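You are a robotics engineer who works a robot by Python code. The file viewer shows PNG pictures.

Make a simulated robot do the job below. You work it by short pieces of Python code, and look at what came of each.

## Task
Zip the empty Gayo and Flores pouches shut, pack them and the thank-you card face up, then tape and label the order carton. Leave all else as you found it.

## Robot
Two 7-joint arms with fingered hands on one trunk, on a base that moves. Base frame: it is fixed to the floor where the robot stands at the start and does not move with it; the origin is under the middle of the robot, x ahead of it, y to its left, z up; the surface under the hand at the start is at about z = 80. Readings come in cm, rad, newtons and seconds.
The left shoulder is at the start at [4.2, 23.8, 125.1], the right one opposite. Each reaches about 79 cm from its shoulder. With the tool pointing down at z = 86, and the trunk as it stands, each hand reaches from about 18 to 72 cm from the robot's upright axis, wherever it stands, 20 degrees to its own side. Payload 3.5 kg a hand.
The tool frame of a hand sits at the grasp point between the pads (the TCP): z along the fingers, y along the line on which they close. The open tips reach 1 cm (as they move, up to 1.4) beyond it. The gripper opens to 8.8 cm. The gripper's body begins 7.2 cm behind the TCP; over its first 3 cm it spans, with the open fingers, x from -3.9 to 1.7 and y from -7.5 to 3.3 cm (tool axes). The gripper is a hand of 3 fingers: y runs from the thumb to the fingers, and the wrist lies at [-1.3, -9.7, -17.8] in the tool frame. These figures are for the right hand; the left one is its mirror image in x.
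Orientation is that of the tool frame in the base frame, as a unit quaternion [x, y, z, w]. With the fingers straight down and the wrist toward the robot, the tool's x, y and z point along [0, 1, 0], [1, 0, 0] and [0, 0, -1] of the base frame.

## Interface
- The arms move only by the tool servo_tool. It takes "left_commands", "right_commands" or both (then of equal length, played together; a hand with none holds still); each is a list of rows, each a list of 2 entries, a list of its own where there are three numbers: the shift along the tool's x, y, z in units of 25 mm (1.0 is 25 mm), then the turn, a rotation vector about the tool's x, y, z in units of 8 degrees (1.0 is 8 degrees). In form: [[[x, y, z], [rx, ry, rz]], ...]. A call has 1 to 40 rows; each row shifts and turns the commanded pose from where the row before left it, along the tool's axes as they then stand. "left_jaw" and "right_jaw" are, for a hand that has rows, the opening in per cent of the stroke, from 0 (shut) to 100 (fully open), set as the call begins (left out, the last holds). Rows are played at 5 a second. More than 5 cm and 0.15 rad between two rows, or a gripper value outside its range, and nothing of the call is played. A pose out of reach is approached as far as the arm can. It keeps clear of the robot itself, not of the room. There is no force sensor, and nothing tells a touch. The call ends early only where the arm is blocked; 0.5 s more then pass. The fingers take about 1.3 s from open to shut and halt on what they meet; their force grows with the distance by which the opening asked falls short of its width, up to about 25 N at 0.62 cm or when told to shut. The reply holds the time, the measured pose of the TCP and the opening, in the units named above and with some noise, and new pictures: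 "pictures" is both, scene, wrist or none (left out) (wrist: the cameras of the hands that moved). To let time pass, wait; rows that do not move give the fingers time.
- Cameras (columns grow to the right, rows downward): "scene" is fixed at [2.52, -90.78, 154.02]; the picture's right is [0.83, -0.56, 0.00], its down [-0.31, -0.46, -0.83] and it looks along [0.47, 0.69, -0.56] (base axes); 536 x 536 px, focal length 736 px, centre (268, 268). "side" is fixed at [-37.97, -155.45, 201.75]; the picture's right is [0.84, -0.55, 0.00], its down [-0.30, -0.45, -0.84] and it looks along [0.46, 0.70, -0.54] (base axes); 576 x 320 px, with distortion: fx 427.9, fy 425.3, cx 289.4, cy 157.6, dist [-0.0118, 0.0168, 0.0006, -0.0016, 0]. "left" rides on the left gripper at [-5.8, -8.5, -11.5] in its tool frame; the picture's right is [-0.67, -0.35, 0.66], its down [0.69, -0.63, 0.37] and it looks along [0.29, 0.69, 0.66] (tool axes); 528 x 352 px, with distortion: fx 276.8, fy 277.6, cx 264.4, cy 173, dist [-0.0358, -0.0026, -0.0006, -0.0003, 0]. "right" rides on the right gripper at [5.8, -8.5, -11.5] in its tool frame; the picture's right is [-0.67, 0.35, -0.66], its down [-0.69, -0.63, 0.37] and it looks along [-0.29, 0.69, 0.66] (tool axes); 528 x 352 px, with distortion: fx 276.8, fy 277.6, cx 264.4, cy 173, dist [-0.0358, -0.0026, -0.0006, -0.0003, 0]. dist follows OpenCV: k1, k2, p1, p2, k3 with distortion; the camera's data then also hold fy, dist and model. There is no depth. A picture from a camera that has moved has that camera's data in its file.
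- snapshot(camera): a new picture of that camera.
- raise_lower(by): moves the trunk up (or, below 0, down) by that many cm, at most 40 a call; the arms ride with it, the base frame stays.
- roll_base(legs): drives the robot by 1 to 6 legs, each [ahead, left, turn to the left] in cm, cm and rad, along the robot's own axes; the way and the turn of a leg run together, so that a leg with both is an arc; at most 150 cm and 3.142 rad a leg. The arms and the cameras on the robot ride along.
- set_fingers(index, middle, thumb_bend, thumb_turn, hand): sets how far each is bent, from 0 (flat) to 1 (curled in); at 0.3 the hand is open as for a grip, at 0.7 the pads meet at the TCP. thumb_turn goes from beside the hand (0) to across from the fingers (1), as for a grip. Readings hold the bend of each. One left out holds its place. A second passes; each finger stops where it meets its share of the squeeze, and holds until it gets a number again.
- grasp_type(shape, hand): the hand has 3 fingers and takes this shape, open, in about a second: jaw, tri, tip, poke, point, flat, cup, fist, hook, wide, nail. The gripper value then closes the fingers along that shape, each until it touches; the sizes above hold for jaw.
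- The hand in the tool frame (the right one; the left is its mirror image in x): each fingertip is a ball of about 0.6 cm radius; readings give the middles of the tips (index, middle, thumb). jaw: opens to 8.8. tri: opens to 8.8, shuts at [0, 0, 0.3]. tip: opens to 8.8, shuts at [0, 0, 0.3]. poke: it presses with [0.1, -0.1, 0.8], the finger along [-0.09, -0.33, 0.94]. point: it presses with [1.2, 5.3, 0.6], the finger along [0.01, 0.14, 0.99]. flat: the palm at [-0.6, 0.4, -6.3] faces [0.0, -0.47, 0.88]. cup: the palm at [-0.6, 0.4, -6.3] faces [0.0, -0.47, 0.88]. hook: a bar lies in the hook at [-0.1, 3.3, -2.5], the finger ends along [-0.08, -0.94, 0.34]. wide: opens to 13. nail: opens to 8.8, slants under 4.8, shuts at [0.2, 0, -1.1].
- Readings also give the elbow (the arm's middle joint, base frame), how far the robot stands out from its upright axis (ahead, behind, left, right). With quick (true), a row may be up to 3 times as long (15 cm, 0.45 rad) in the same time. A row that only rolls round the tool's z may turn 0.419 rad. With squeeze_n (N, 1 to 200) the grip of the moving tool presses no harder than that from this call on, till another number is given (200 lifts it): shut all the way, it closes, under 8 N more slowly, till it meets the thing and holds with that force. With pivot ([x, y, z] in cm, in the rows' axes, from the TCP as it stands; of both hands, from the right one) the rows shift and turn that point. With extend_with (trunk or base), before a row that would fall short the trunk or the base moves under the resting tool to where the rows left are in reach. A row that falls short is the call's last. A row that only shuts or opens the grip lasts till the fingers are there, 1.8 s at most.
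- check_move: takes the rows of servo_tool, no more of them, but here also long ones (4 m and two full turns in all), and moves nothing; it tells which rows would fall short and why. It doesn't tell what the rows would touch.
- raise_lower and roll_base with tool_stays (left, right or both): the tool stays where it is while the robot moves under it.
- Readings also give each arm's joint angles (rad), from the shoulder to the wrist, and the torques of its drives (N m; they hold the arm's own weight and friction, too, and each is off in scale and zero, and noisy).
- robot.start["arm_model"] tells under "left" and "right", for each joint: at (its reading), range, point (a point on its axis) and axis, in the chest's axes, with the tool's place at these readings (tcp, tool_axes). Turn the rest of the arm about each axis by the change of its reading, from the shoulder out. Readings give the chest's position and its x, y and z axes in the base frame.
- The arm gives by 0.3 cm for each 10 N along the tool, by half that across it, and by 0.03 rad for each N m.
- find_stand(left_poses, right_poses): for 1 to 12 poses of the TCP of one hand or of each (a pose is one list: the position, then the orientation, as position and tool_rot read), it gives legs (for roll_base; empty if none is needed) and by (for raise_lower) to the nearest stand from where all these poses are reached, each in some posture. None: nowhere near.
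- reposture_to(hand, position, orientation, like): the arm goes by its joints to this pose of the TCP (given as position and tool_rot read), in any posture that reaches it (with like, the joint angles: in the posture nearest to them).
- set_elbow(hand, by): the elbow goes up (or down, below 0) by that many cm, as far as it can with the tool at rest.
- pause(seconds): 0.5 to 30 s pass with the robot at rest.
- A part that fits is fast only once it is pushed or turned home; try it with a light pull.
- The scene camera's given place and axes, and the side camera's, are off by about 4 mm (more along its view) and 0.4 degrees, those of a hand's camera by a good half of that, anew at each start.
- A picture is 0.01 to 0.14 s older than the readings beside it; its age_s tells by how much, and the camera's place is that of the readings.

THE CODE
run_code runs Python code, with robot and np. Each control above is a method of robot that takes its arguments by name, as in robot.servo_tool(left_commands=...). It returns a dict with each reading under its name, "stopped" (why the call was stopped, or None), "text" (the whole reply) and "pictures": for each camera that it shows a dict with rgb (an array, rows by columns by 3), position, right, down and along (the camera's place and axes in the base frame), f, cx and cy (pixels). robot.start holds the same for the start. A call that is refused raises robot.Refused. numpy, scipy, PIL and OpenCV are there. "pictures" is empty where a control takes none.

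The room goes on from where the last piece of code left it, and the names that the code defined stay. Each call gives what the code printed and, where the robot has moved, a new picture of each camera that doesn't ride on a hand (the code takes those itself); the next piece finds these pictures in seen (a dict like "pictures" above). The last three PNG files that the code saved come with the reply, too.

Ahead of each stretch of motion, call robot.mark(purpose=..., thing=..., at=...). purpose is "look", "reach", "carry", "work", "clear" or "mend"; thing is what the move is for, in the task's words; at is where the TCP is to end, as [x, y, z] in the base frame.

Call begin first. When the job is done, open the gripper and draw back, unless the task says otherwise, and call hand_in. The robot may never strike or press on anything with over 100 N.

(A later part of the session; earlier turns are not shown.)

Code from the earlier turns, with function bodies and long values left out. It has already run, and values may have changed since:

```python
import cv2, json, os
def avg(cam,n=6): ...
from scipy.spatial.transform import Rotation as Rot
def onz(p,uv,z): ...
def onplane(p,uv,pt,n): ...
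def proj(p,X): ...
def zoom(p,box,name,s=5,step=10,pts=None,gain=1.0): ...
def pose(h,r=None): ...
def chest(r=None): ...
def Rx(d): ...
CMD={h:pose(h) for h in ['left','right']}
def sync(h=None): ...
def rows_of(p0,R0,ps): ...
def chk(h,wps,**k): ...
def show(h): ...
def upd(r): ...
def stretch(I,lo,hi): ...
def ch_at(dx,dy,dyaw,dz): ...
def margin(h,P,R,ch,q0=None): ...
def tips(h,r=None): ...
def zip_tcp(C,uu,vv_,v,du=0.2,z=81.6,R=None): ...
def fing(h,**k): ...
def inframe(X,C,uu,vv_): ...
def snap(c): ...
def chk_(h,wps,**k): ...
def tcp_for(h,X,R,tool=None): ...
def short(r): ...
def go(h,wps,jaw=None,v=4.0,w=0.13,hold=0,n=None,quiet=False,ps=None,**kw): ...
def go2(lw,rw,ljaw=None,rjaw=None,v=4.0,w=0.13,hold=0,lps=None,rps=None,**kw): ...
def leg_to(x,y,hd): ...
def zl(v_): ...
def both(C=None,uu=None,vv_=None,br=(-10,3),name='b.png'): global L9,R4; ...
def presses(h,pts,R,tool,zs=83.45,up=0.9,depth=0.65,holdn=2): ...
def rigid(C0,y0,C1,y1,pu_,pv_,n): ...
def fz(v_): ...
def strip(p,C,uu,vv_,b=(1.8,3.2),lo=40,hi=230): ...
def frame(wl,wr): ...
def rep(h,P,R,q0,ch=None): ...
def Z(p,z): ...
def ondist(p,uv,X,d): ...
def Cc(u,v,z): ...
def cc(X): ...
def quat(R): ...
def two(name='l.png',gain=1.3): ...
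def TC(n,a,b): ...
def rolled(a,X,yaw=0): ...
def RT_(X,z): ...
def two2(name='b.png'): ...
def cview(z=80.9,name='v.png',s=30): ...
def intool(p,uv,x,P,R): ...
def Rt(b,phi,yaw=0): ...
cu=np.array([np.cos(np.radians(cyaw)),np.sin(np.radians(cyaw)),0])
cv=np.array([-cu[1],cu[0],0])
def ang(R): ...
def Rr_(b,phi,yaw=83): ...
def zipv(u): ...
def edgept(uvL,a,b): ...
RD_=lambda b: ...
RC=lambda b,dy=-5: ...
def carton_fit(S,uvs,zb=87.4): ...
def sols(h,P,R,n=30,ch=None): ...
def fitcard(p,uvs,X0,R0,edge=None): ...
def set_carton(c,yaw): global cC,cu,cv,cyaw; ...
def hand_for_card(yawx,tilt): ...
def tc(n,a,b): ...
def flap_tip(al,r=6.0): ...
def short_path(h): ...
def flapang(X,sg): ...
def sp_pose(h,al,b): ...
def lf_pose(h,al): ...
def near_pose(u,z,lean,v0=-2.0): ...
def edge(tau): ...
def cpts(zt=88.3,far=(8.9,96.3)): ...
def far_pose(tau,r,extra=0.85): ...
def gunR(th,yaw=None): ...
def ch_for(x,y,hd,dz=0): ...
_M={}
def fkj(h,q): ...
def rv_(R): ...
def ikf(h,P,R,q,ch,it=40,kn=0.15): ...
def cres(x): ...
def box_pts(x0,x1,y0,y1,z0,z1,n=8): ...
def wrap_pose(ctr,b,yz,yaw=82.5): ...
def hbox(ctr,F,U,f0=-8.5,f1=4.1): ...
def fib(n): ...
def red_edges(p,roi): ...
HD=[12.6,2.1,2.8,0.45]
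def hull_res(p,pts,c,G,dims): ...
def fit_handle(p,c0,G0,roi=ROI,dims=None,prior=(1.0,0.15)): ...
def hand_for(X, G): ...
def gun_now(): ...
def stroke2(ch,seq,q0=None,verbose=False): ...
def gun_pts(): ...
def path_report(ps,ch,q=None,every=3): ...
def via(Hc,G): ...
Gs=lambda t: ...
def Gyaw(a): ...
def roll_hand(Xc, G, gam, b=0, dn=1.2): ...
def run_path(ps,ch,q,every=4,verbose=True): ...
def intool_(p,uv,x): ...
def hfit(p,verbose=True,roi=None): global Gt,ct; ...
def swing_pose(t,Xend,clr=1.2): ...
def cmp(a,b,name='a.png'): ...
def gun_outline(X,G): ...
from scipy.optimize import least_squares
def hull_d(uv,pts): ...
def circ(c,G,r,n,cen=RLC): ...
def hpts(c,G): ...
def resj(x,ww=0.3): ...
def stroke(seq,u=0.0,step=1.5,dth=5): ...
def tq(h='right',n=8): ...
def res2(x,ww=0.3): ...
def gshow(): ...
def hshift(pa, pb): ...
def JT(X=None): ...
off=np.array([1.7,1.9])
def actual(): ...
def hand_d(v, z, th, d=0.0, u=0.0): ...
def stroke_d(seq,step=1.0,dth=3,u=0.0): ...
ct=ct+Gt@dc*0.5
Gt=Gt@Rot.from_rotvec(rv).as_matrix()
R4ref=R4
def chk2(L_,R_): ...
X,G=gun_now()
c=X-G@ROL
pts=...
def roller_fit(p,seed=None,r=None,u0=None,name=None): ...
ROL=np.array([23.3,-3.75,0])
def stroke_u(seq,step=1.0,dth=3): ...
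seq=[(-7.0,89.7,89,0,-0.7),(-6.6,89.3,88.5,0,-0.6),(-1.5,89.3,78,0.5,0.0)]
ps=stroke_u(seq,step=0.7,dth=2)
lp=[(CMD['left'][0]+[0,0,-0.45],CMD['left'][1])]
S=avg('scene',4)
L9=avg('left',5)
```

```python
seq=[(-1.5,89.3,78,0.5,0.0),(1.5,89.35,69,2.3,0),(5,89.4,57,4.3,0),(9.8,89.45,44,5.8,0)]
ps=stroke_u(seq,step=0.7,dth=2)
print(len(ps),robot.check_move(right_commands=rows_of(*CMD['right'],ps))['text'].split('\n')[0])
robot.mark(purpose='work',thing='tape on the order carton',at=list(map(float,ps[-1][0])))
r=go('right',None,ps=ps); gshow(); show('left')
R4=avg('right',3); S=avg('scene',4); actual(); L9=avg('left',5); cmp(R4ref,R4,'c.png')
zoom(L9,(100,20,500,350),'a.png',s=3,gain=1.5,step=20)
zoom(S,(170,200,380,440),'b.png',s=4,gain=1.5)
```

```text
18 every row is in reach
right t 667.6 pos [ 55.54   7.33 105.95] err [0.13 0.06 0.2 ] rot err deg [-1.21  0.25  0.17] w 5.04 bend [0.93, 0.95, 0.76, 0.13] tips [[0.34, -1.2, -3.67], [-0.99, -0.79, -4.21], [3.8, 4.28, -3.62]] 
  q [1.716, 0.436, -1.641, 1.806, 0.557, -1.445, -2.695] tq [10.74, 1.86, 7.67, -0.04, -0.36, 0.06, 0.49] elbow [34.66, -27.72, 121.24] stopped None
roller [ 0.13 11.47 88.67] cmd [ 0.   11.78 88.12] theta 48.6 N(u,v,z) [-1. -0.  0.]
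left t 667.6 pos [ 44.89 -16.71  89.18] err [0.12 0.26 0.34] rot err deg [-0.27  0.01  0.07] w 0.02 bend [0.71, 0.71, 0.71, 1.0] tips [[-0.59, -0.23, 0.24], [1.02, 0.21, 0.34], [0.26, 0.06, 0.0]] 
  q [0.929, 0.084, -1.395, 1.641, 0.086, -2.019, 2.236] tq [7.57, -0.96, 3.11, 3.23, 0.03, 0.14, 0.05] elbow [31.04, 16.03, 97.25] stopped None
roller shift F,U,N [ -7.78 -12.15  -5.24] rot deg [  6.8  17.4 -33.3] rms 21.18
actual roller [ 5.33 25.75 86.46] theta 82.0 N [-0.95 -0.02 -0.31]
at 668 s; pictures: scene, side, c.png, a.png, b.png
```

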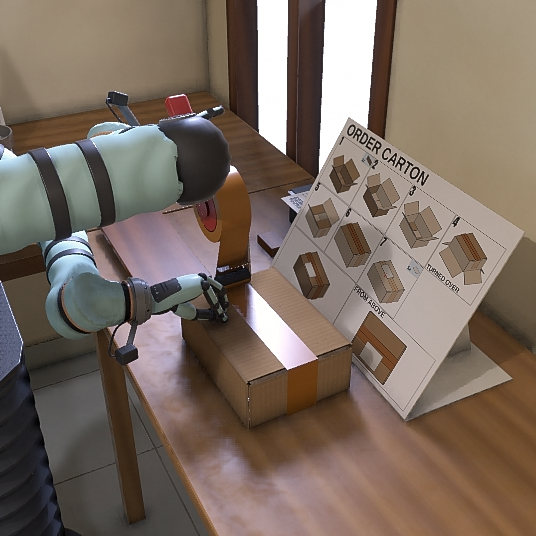

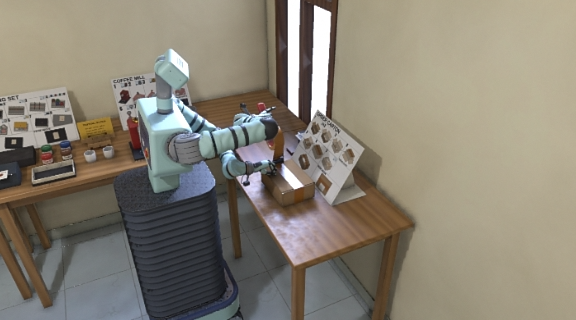

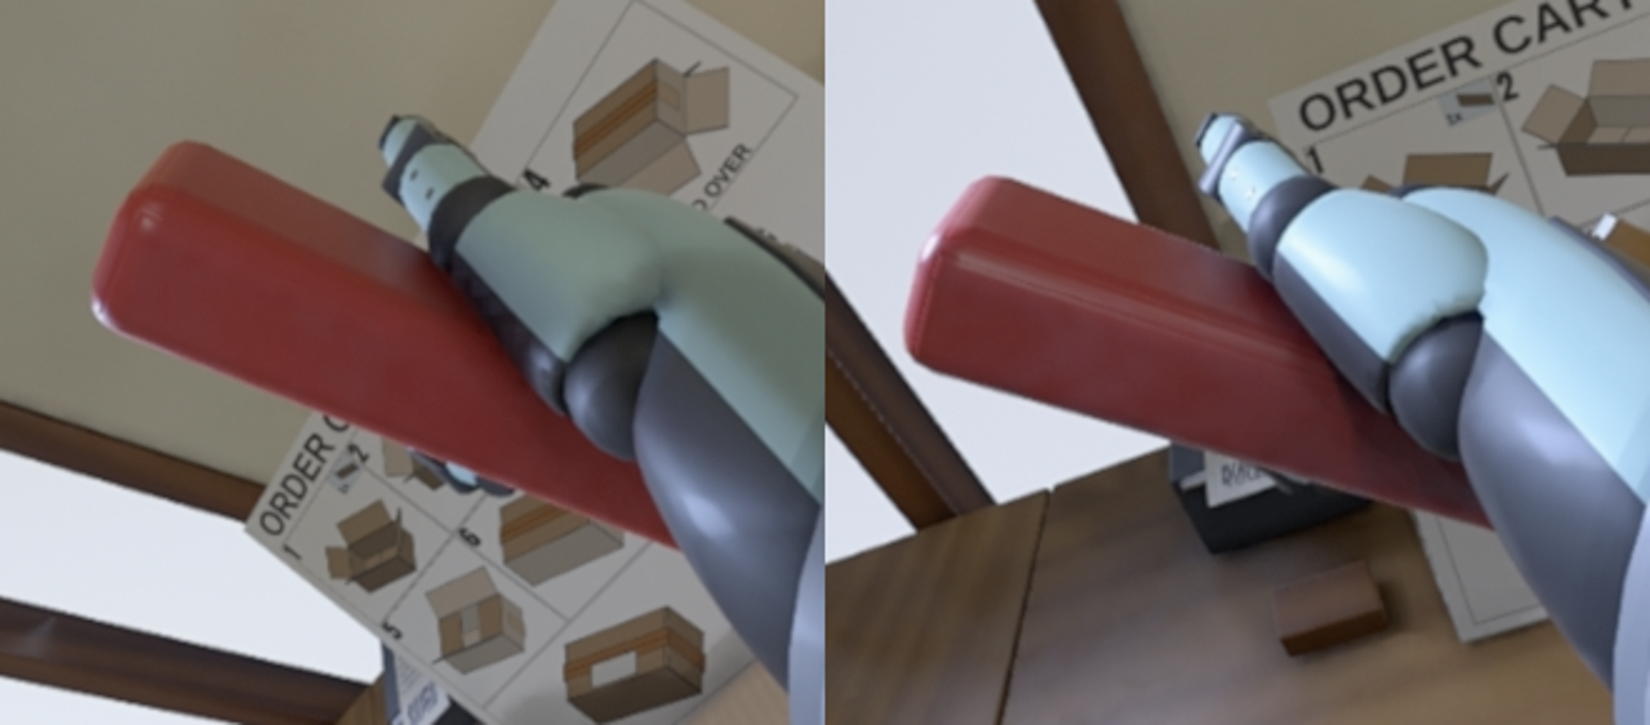

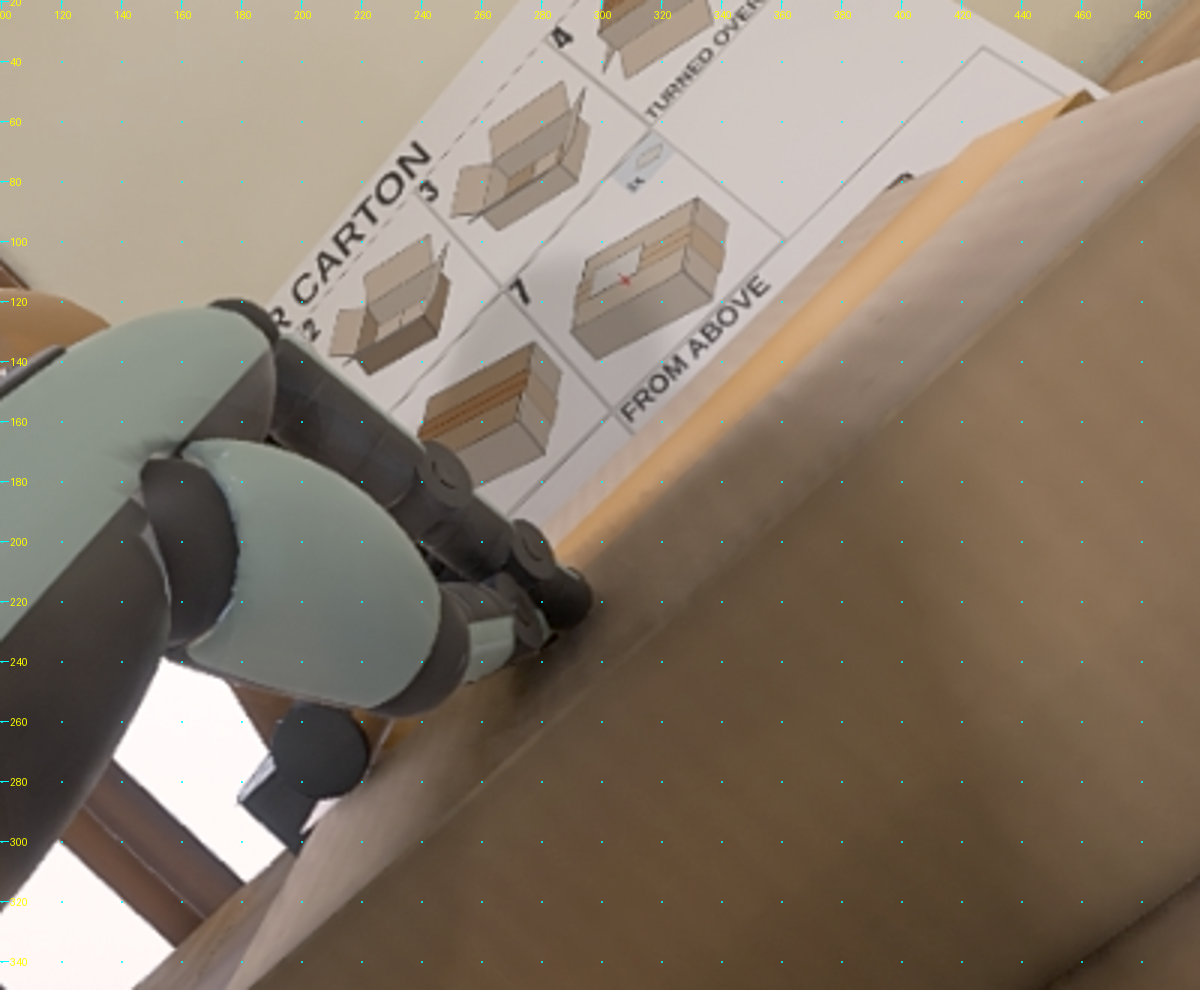

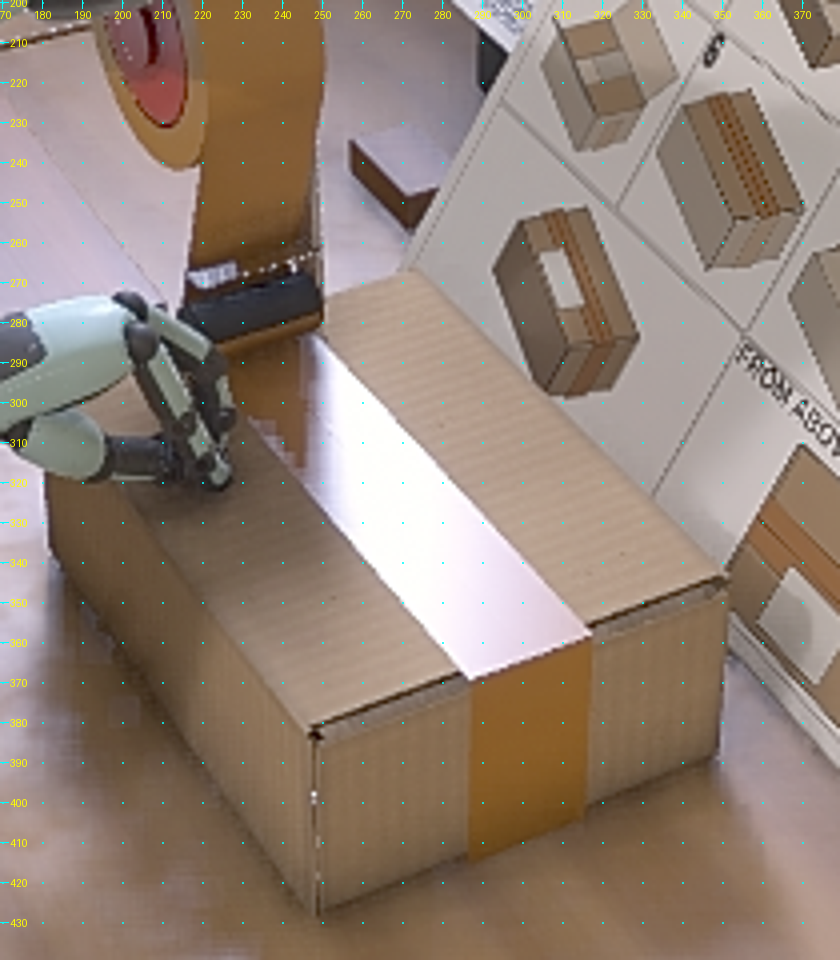

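```python
S=avg('scene',8)
zoom(S,(195,250,285,310),'a.png',s=12,gain=1.5)
zoom(L9,(160,235,260,335),'b.png',s=9,gain=1.8)
for u_ in (-2.4,-2.7,-3.0): print(np.round(cc(onplane(L9,(205.5,269.5),Cc(u_,0,0),cu)),2))
print('far-left corner',np.round(cc(onz(S,np.array([273.3,266])-off,88.55)),2),'edge',np.round(cc(onz(S,np.array([251,273.5])-off,88.55)),2),'near-left bottom',np.round(cc(onz(S,np.array([181.5,337])-off,80)),2))
print('roller near end',np.round(cc(onz(S,np.array([218,284])-off,89.75)),2),'far end',np.round(cc(onz(S,np.array([246,274.5])-off,89.75)),2))
```

```text
[-2.4   9.56 89.76]
[-2.7   9.36 89.8 ]
[-3.    9.15 89.84]
far-left corner [ 8.03 11.06 88.55] edge [ 3.89 10.87 88.55] near-left bottom [-8.36 11.45 80.  ]
roller near end [-2.62  9.17 89.75] far end [ 2.29  9.42 89.75]
at 668 s; pictures: a.png, b.png
```

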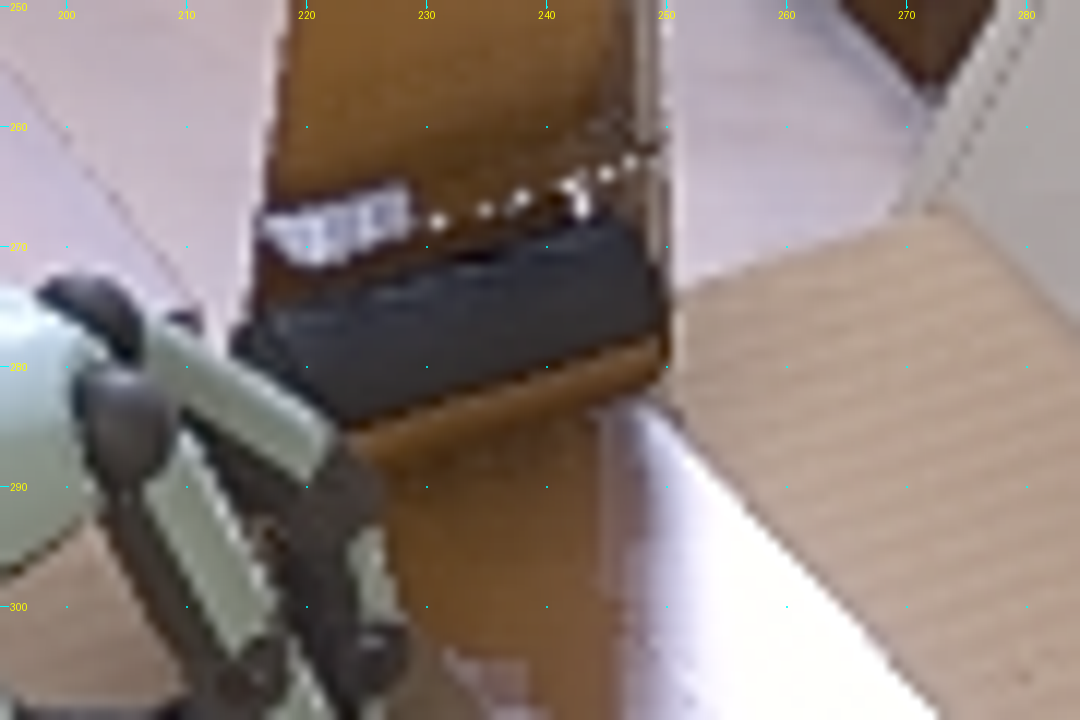

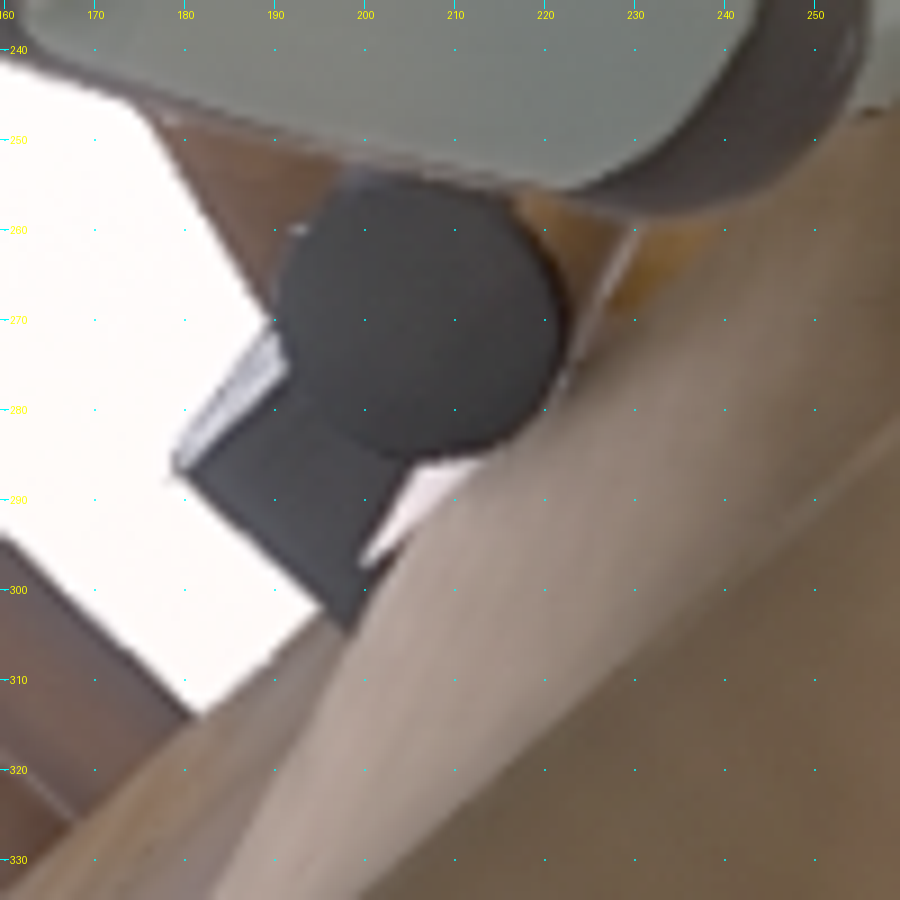

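```python
seq=[(9.8,89.45,44,5.8,0),(11.1,89.55,42,6.0,0),(11.8,89.5,41,3.8,0),(12.3,89.05,40,0.5,0),(12.65,88.4,39,-2.5,0),(12.65,87.6,38,-5.0,0),(12.55,86.5,37,-6.5,0)]
ps=stroke_u(seq,step=0.6,dth=2)
print(len(ps),robot.check_move(right_commands=rows_of(*CMD['right'],ps))['text'].split('\n')[0])
robot.mark(purpose='work',thing='tape on the order carton',at=list(map(float,ps[-1][0])))
lp=[(CMD['left'][0]+[0,0,-0.3],CMD['left'][1])]
r=go2(None,None,lps=lp,rps=ps); gshow()
R4=avg('right',3); S=avg('scene',5); L9=avg('left',5); cmp(R4ref,R4,'c.png')
zoom(L9,(100,200,300,352),'a.png',s=5,gain=1.5,step=20)
zoom(S,(170,200,380,440),'b.png',s=4,gain=1.5)
```

```text
14 every row is in reach
left t 670.8 pos [ 44.9  -16.66  89.24] err [0.13 0.31 0.7 ] rot err deg [-0.21 -0.07  0.1 ] w 0.02 bend [0.71, 0.71, 0.71, 1.0] tips [[-0.59, -0.23, 0.24], [0.97, 0.28, 0.31], [0.3, 0.06, -0.03]] 
  q [0.929, 0.082, -1.395, 1.637, 0.082, -2.018, 2.236] tq [5.8, 0.41, 2.07, 1.51, 1.06, 0.6, -0.07] elbow [31.19, 16.39, 97.38] stopped None
right t 670.8 pos [55.99 11.32 99.88] err [0.19 0.19 0.03] rot err deg [ 1.03 -0.39  0.12] w 5.05 bend [0.93, 0.94, 0.74, 0.11] tips [[0.34, -1.2, -3.67], [-0.83, -0.78, -3.95], [3.83, 4.37, -3.71]] 
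  q [1.873, 0.188, -1.841, 1.573, 0.77, -1.414, -2.8] tq [11.63, 3.66, 6.55, -1.15, -1.0, -0.99, -0.51] elbow [34.69, -19.54, 123.26] stopped None
roller [ 0.27 11.15 88.09] cmd [ 0.   10.73 88.46] theta 31.6 N(u,v,z) [-1.   -0.   -0.01]
at 671 s; pictures: scene, side, c.png, a.png, b.png
```

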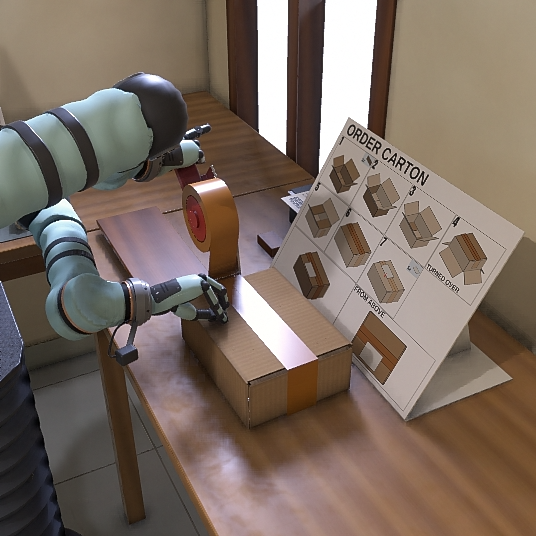

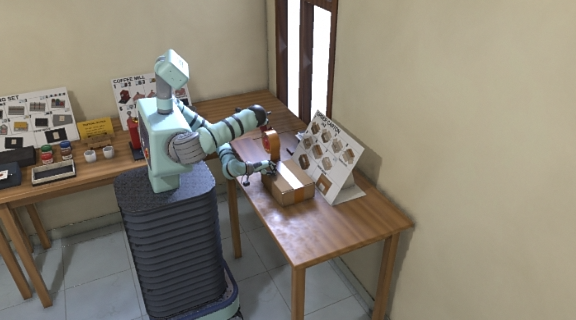

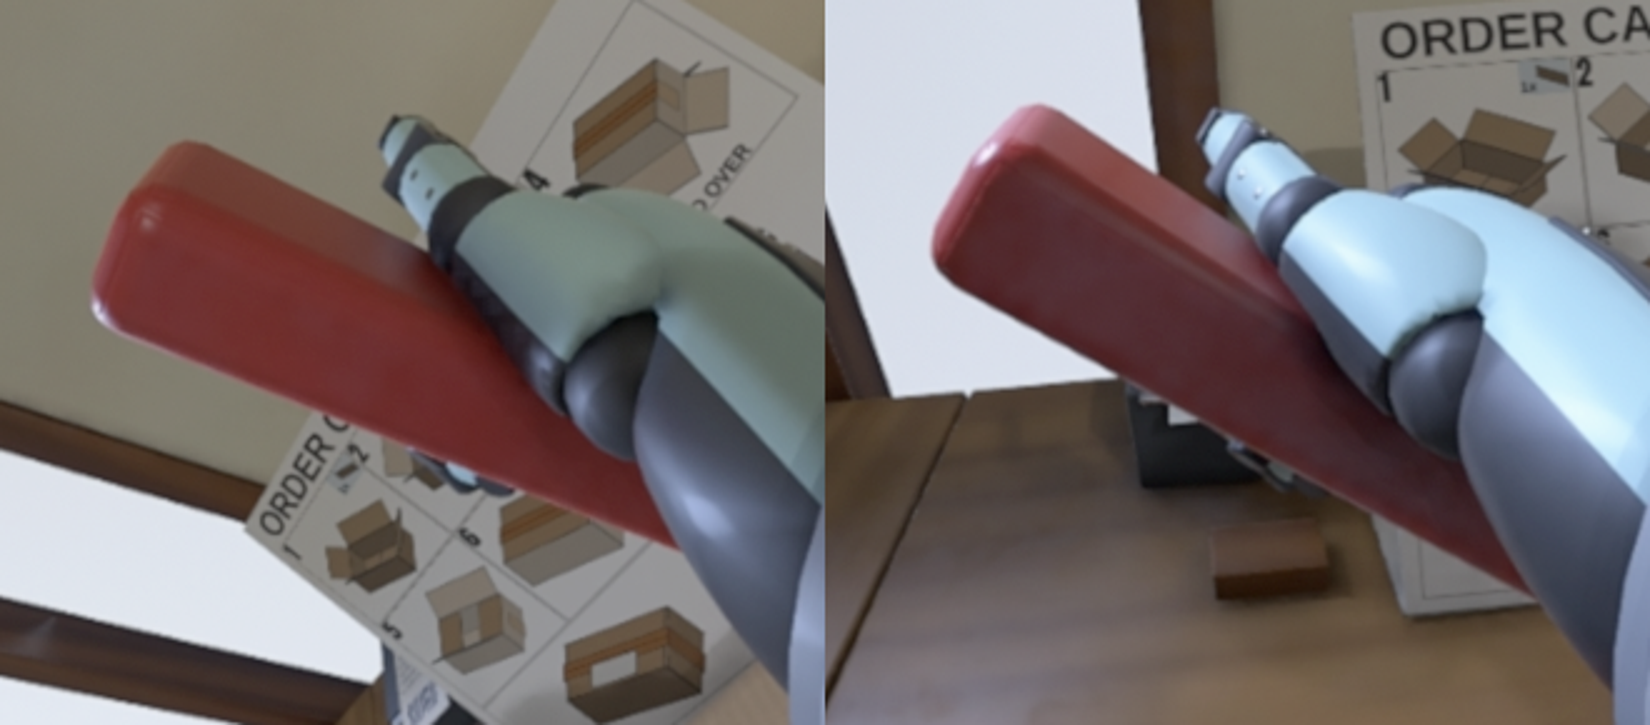

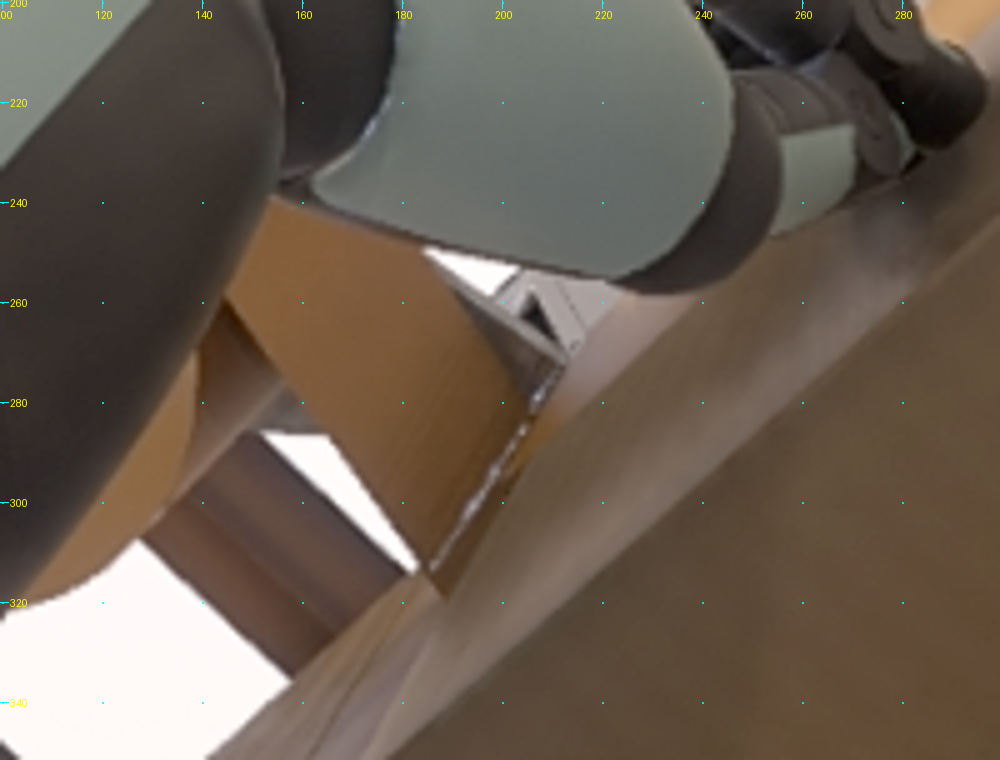

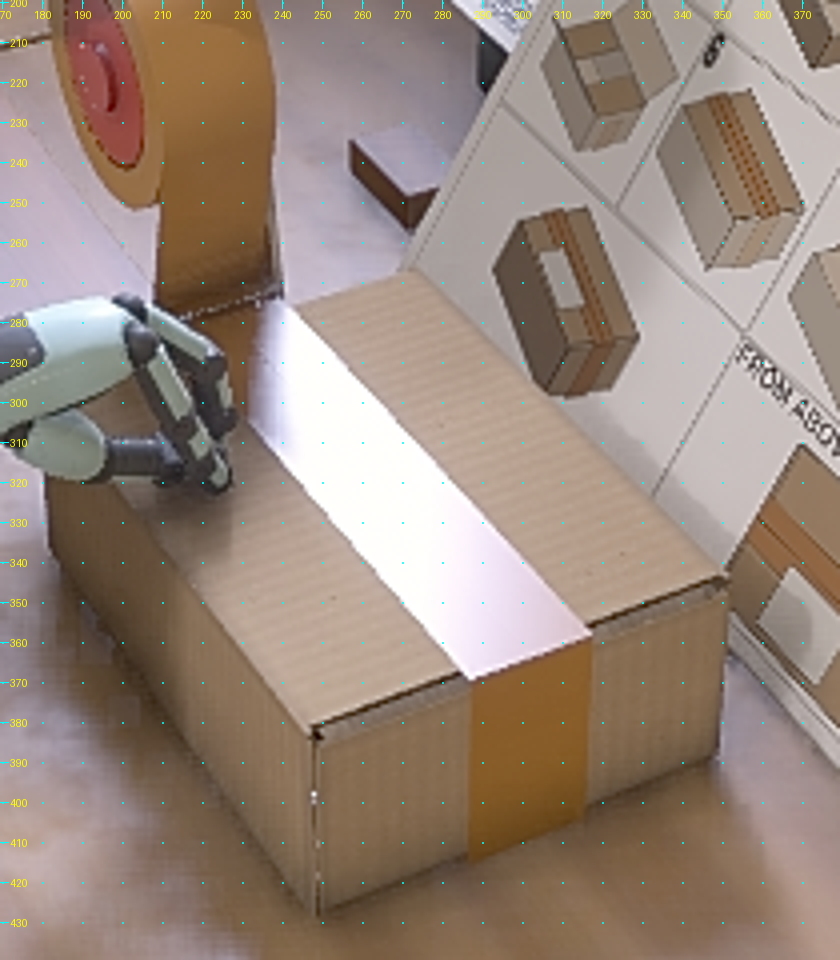

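```python
for u_ in (-2.3,-2.6): print('near tooth',np.round(cc(onplane(L9,(186,313),Cc(u_,0,0),cu)),2))
for u_ in (2.3,2.6): print('far tooth',np.round(cc(onplane(L9,(211.5,271),Cc(u_,0,0),cu)),2), 'scene',np.round(cc(onplane(S,np.array([238,272.3])-off,Cc(u_,0,0),cu)),2))
print('scene on v=11.9',[np.round(cc(onplane(S,np.array(px)-off,Cc(0,11.9,0),cv)),2) for px in ((214,279),(238,272.3))])
print('flap end',[np.round(cc(onplane(L9,px,Cc(u_,0,0),cu)),2) for px,u_ in (((189,320),-2.4),((176,352),-6))])
print(np.round(JT(Cc(0,12.5,86.5)),3))
seq=[(12.55,86.5,37,-6.5,0),(12.5,86.2,37,-9.5,0),(12.5,82.2,37,-10,0)]
ps=stroke_u(seq,step=0.6,dth=2)
print(len(ps),robot.check_move(right_commands=rows_of(*CMD['right'],ps))['text'].split('\n')[0])
print([j['range'] for j in robot.start['arm_model']['right']['joints']] if 'joints' in robot.start['arm_model']['right'] else _M['right'][-2:])
q=path_report(ps,chest())
```

```text
near tooth [-2.3  13.44 88.28]
near tooth [-2.6  13.17 88.35]
far tooth [ 2.3  12.52 88.51] scene [ 2.3  12.29 88.45]
far tooth [ 2.6  12.72 88.47] scene [ 2.6  12.91 87.98]
scene on v=11.9 [array([-2.06, 11.9 , 88.83]), array([ 2.11, 11.9 , 88.74])]
flap end [array([-2.4 , 13.62, 87.78]), array([-6.  , 12.64, 87.74])]
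[[ 0.26  0.14  0.44]
 [ 0.29 -0.35  0.17]
 [-0.09  0.39  0.13]
 [-0.3   0.04 -0.11]
 [-0.23 -0.09 -0.11]
 [-0.14  0.13 -0.16]
 [-0.1   0.14 -0.13]]
9 every row is in reach
(array([-1.15, -0.4 , -2.57,  0.03, -2.86, -2.86, -3.  ]), array([2.97, 2.57, 2.57, 2.51, 2.86, 2.86, 3.  ]))
0 e 0.0 m 0.20 [ 1.93  0.17 -1.9   1.56  0.82 -1.38 -2.8 ] el [ 34. -19. 124.] wr [ 38.   5. 108.] gun z 87.9 x 48..55 y -12..15
3 e 0.0 m 0.26 [ 1.99  0.11 -2.    1.54  0.85 -1.34 -2.74] el [ 34. -17. 125.] wr [ 38.   5. 106.] gun z 87.2 x 48..55 y -12..15
6 e 0.0 m 0.30 [ 1.97  0.08 -2.04  1.51  0.83 -1.32 -2.7 ] el [ 34. -16. 124.] wr [ 38.   5. 105.] gun z 85.5 x 48..55 y -12..15
8 e 0.0 m 0.31 [ 1.95  0.06 -2.06  1.49  0.82 -1.32 -2.69] el [ 34. -16. 124.] wr [ 38.   5. 104.] gun z 84.4 x 48..55 y -12..15
at 671 s; pictures: scene, side
```

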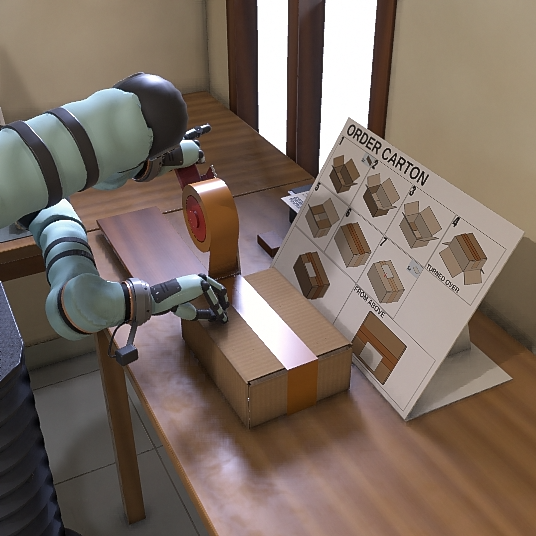

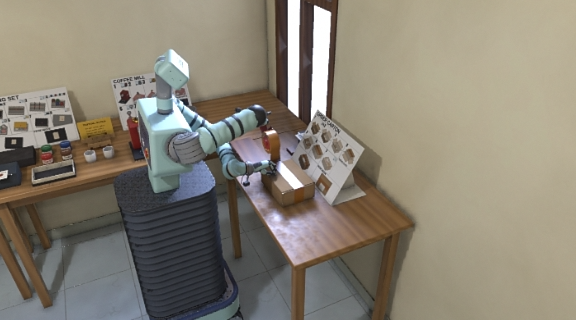

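```python
S=avg('scene',8)
zoom(S,(165,150,265,290),'a.png',s=8,gain=1.5)
zoom(R4,(130,60,400,290),'b.png',s=4,gain=1.5)
zoom(L9,(160,240,240,340),'c.png',s=10,gain=1.9)
```

```text
at 671 s; pictures: a.png, b.png, c.png
```

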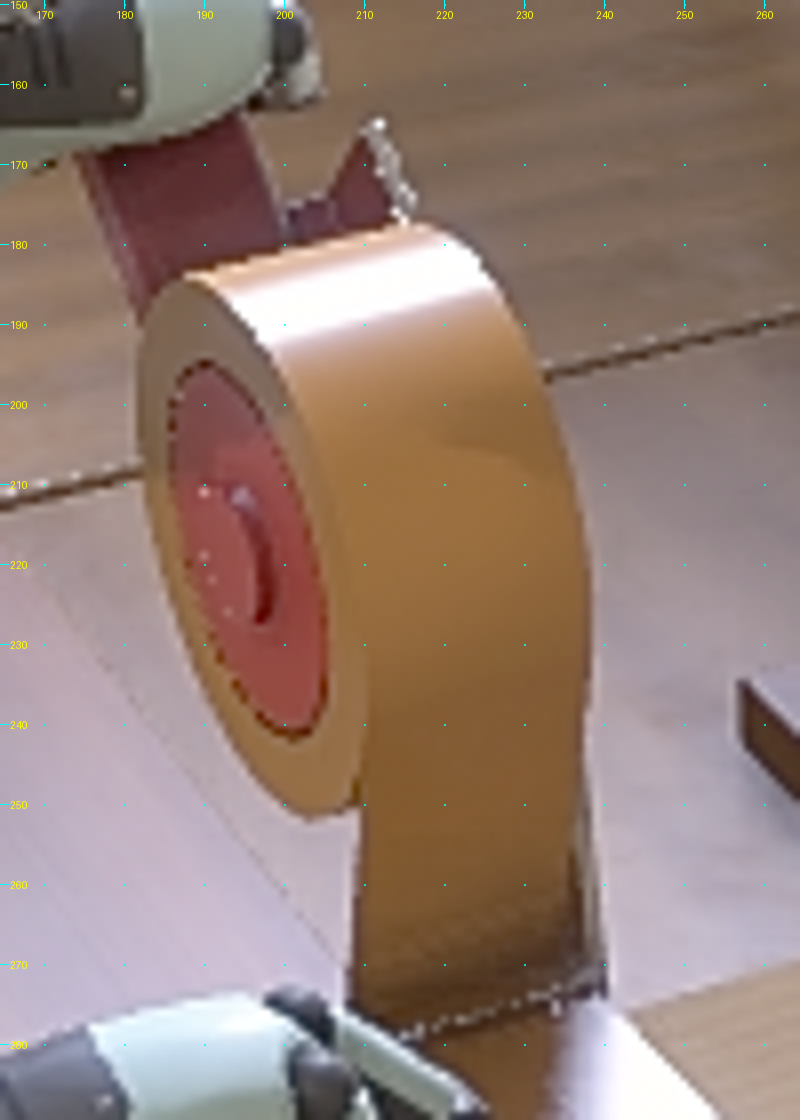

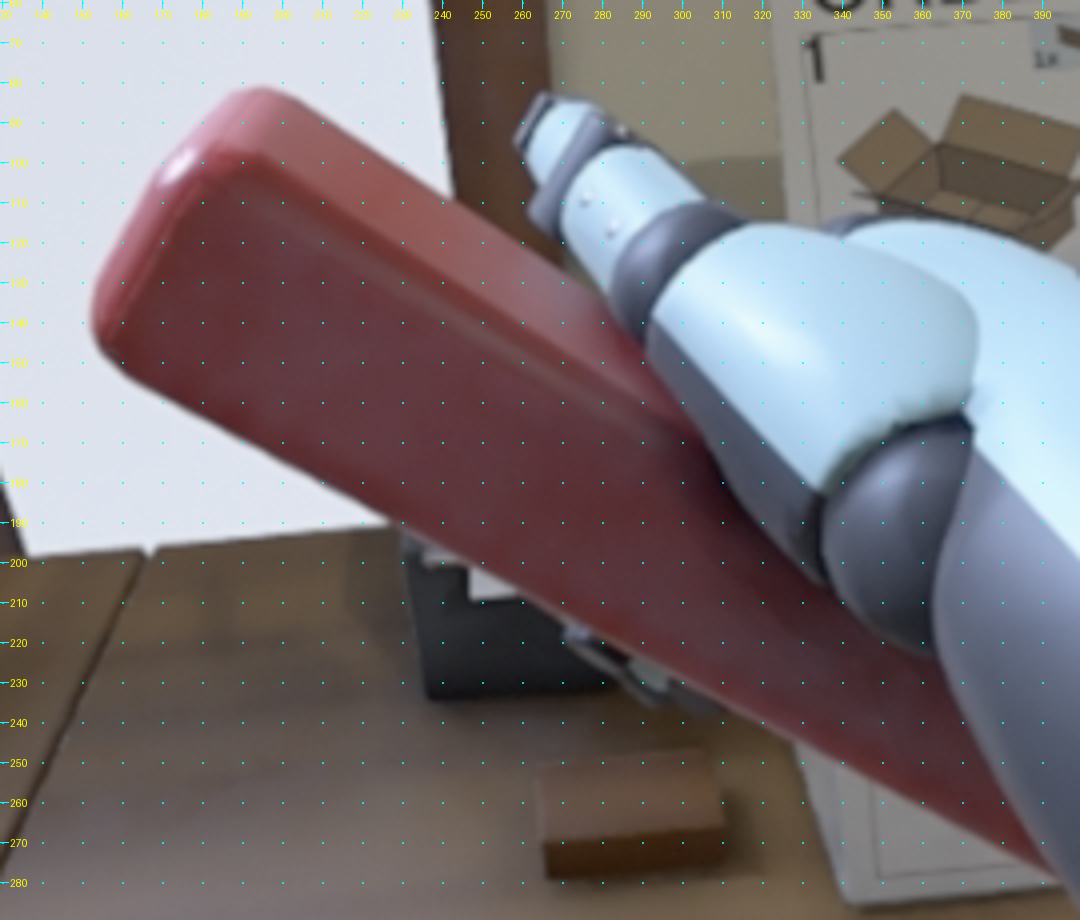

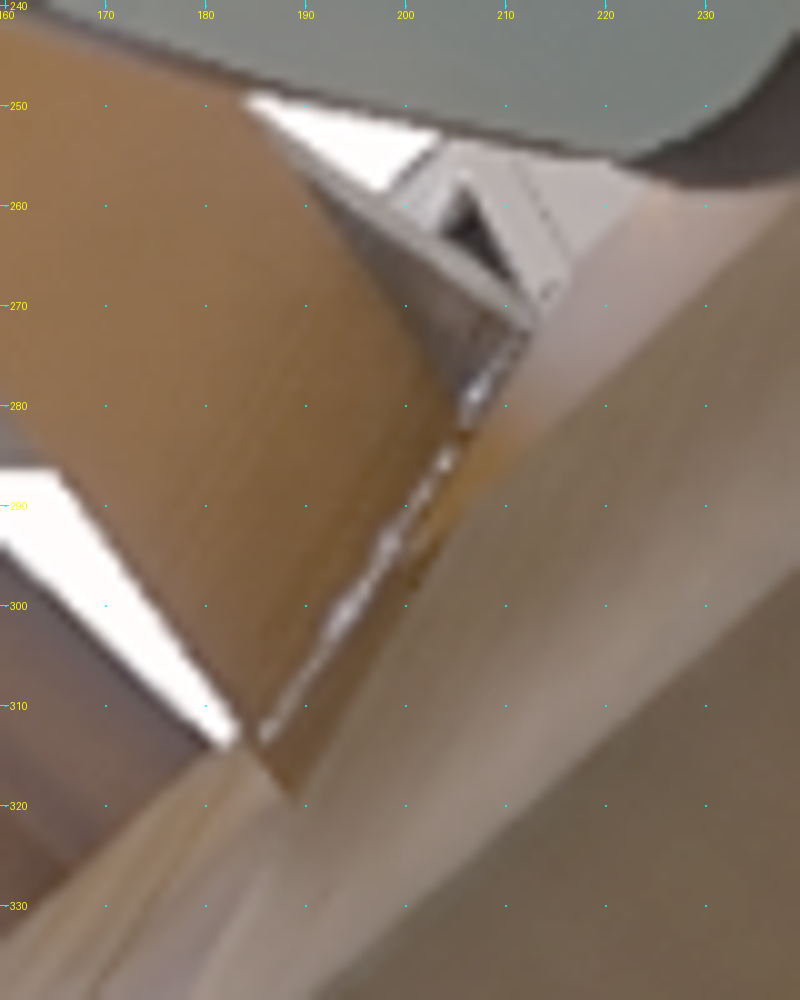

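```python
def jfit(hub=None,nr=None,fr=None,wp=None,ww=0.5,d0=0.0):
    P,R=pose('right'); c0=P+R@ct; G0=R@Gt@Rot.from_euler('z',d0,degrees=True).as_matrix()
    wp=None if wp is None else np.array(wp,float)
    def f(x):
        c=c0+x[:3]; G=G0@Rot.from_rotvec(x[3:6]).as_matrix(); pr=lambda X:proj(S,X)+x[6:8]; rs=[]
        for o,r_,n_ in ((hub,3.7,2.4),(nr,5.35,2.4),(fr,5.35,-2.4)):
            if o is not None: rs.append(hull_d(pr(circ(c,G,r_,n_)),np.array(o,float))/0.7)
        if wp is not None: rs.append(hull_res(R4,wp,c+x[8:11],G,HD)*ww)
        return np.r_[np.concatenate(rs),(x[6:8]-off)/0.7,x[8:11]/0.12,x[:3]/0.7,x[3:6]/0.12]
    s=least_squares(f,np.r_[np.zeros(6),off,0,0,0],loss='soft_l1',x_scale=[1,1,1,.1,.1,.1,1,1,.1,.1,.1])
    c=c0+s.x[:3]; G=G0@Rot.from_rotvec(s.x[3:6]).as_matrix()
    print('in-hand rot',np.round(np.degrees(Rot.from_matrix((R@Gt).T@G).as_rotvec()),1),'shift',np.round((R@Gt).T@(c-c0),2),'off',np.round(s.x[6:8],1),'rms %.2f'%np.sqrt(np.mean(s.fun**2)))
    print('roller',np.round(cc(c+G@ROL),2),'teeth',np.round(cc(c+G@(ROL+[-1.15,2.53,0])),2),'theta %.1f'%np.degrees(np.arctan2(-G[2,0],-G[:,0]@cv)),'N',np.round([G[:,2]@cu,G[:,2]@cv,G[2,2]],3))
    return c,G
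hub=[(190,194.5),(186,200),(185.7,208),(188.5,222),(194,235),(200.5,241.7),(204.5,238),(205.3,229),(203,214),(198,201)]
nr=[(187,184),(182.5,191),(181.5,203),(183,216),(187.5,230),(194,243),(201,250.5),(206,251.3)]
fr=[(218,177.5),(225,182),(231,192),(236,207),(238.3,222)]
wpm=[(153,140),(156,128),(165,110),(175,95),(187,84),(195,81),(203,83.5),(240,108),(270,128),(155,148),(162,155),(200,174.5),(228,190.5),(330,245),(360,260.5),(385,274)]
jfit(hub,nr,fr,None,d0=-6); jfit(None,None,None,wpm,d0=-6,ww=1); c,G=jfit(hub,nr,fr,wpm,d0=-6)
print(np.round(proj(L9,[c+G@(ROL+[-1.15,2.53,n_]) for n_ in (2.5,-2.5)]),1),np.round(proj(S,[c+G@(ROL+[-1.15,2.53,n_]) for n_ in (2.5,-2.5)])+off,1))
print('ribbon near edge from L9',[np.round(cc(onplane(L9,px,Cc(-2.4,0,0),cu)),2) for px in ((189,320),(165,286.5))])
```

```text
in-hand rot [-1.  -0.4 -7.2] shift [ 0.19 -0.03  0.2 ] off [1.7 1.9] rms 0.32
roller [-0.17 13.07 85.83] teeth [-0.13 12.39 88.53] theta 38.8 N [-1.   -0.01  0.01]
in-hand rot [-1.6 -0.9 -7.8] shift [0.18 0.05 0.06] off [1.7 1.9] rms 0.37
roller [-0.31 13.23 85.75] teeth [-0.23 12.51 88.43] theta 39.4 N [-1.   -0.01  0.03]
in-hand rot [-1.2 -0.7 -7.9] shift [0.17 0.05 0.08] off [1.5 1.9] rms 0.31
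roller [-0.19 13.26 85.73] teeth [-0.14 12.54 88.41] theta 39.5 N [-1.   -0.    0.02]
[[190.1 307.3]
 [212.7 272. ]] [[209.  280. ]
 [237.6 271.8]]
ribbon near edge from L9 [array([-2.4 , 13.62, 87.78]), array([-2.4 , 12.92, 90.75])]
at 671 s; pictures: none, as the robot has not moved
```

```python
p_eq=hand_d(13.2,85.75,39.4,-8.9); print(np.round(p_eq[0]-CMD['right'][0],2))
seq=[(13.2,85.75,39.4,-8.9,0),(13.0,87.2,39.5,-8.9,0.1),(12.55,87.6,39.5,-9.5,0.1),(12.5,87.5,39.5,-13.5,0.1)]
ps=stroke_u(seq,step=0.6,dth=2)
ps2=stroke_u([seq[-1],(12.5,82.0,39.5,-15,0.1)],step=0.7)
print(len(ps),robot.check_move(right_commands=rows_of(*CMD['right'],ps+ps2))['text'].split('\n')[0])
robot.mark(purpose='work',thing='tape on the order carton',at=list(map(float,ps[-1][0])))
r=go('right',None,ps=ps); gshow(); show('left')
R4=avg('right',3); S=avg('scene',5); L9=avg('left',5)
zoom(R4,(130,60,400,290),'a.png',s=4,gain=1.5)
zoom(S,(165,150,365,440),'b.png',s=4,gain=1.5)
zoom(L9,(140,230,260,350),'c.png',s=7,gain=1.9)
```

```text
[-0.01 -0.08 -0.08]
8 every row is in reach
right t 672.6 pos [ 56.14  10.2  101.54] err [0.35 0.18 0.19] rot err deg [ 1.42 -0.55 -0.48] w 5.05 bend [0.92, 0.93, 0.74, 0.11] tips [[0.45, -1.12, -3.68], [-0.86, -0.98, -3.66], [3.63, 4.45, -3.7]] 
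  q [1.929, 0.218, -1.84, 1.609, 0.853, -1.428, -2.866] tq [11.71, 4.29, 5.02, -2.05, -0.6, -1.2, -0.94] elbow [34.34, -20.09, 125.04] stopped None
roller [ 0.32  9.29 91.24] cmd [ 0.1   8.8  91.63] theta 27.5 N(u,v,z) [-1.    0.01 -0.01]
left t 672.6 pos [ 44.9  -16.65  89.24] err [0.13 0.32 0.7 ] rot err deg [-0.36 -0.06  0.05] w 0.02 bend [0.71, 0.71, 0.71, 1.0] tips [[-0.59, -0.23, 0.24], [0.97, 0.28, 0.31], [0.3, 0.06, -0.03]] 
  q [0.929, 0.082, -1.395, 1.637, 0.082, -2.018, 2.236] tq [6.17, 0.16, 2.25, 1.02, 1.06, 0.42, -0.08] elbow [31.19, 16.39, 97.38] stopped None
at 673 s; pictures: scene, side, a.png, b.png, c.png
```

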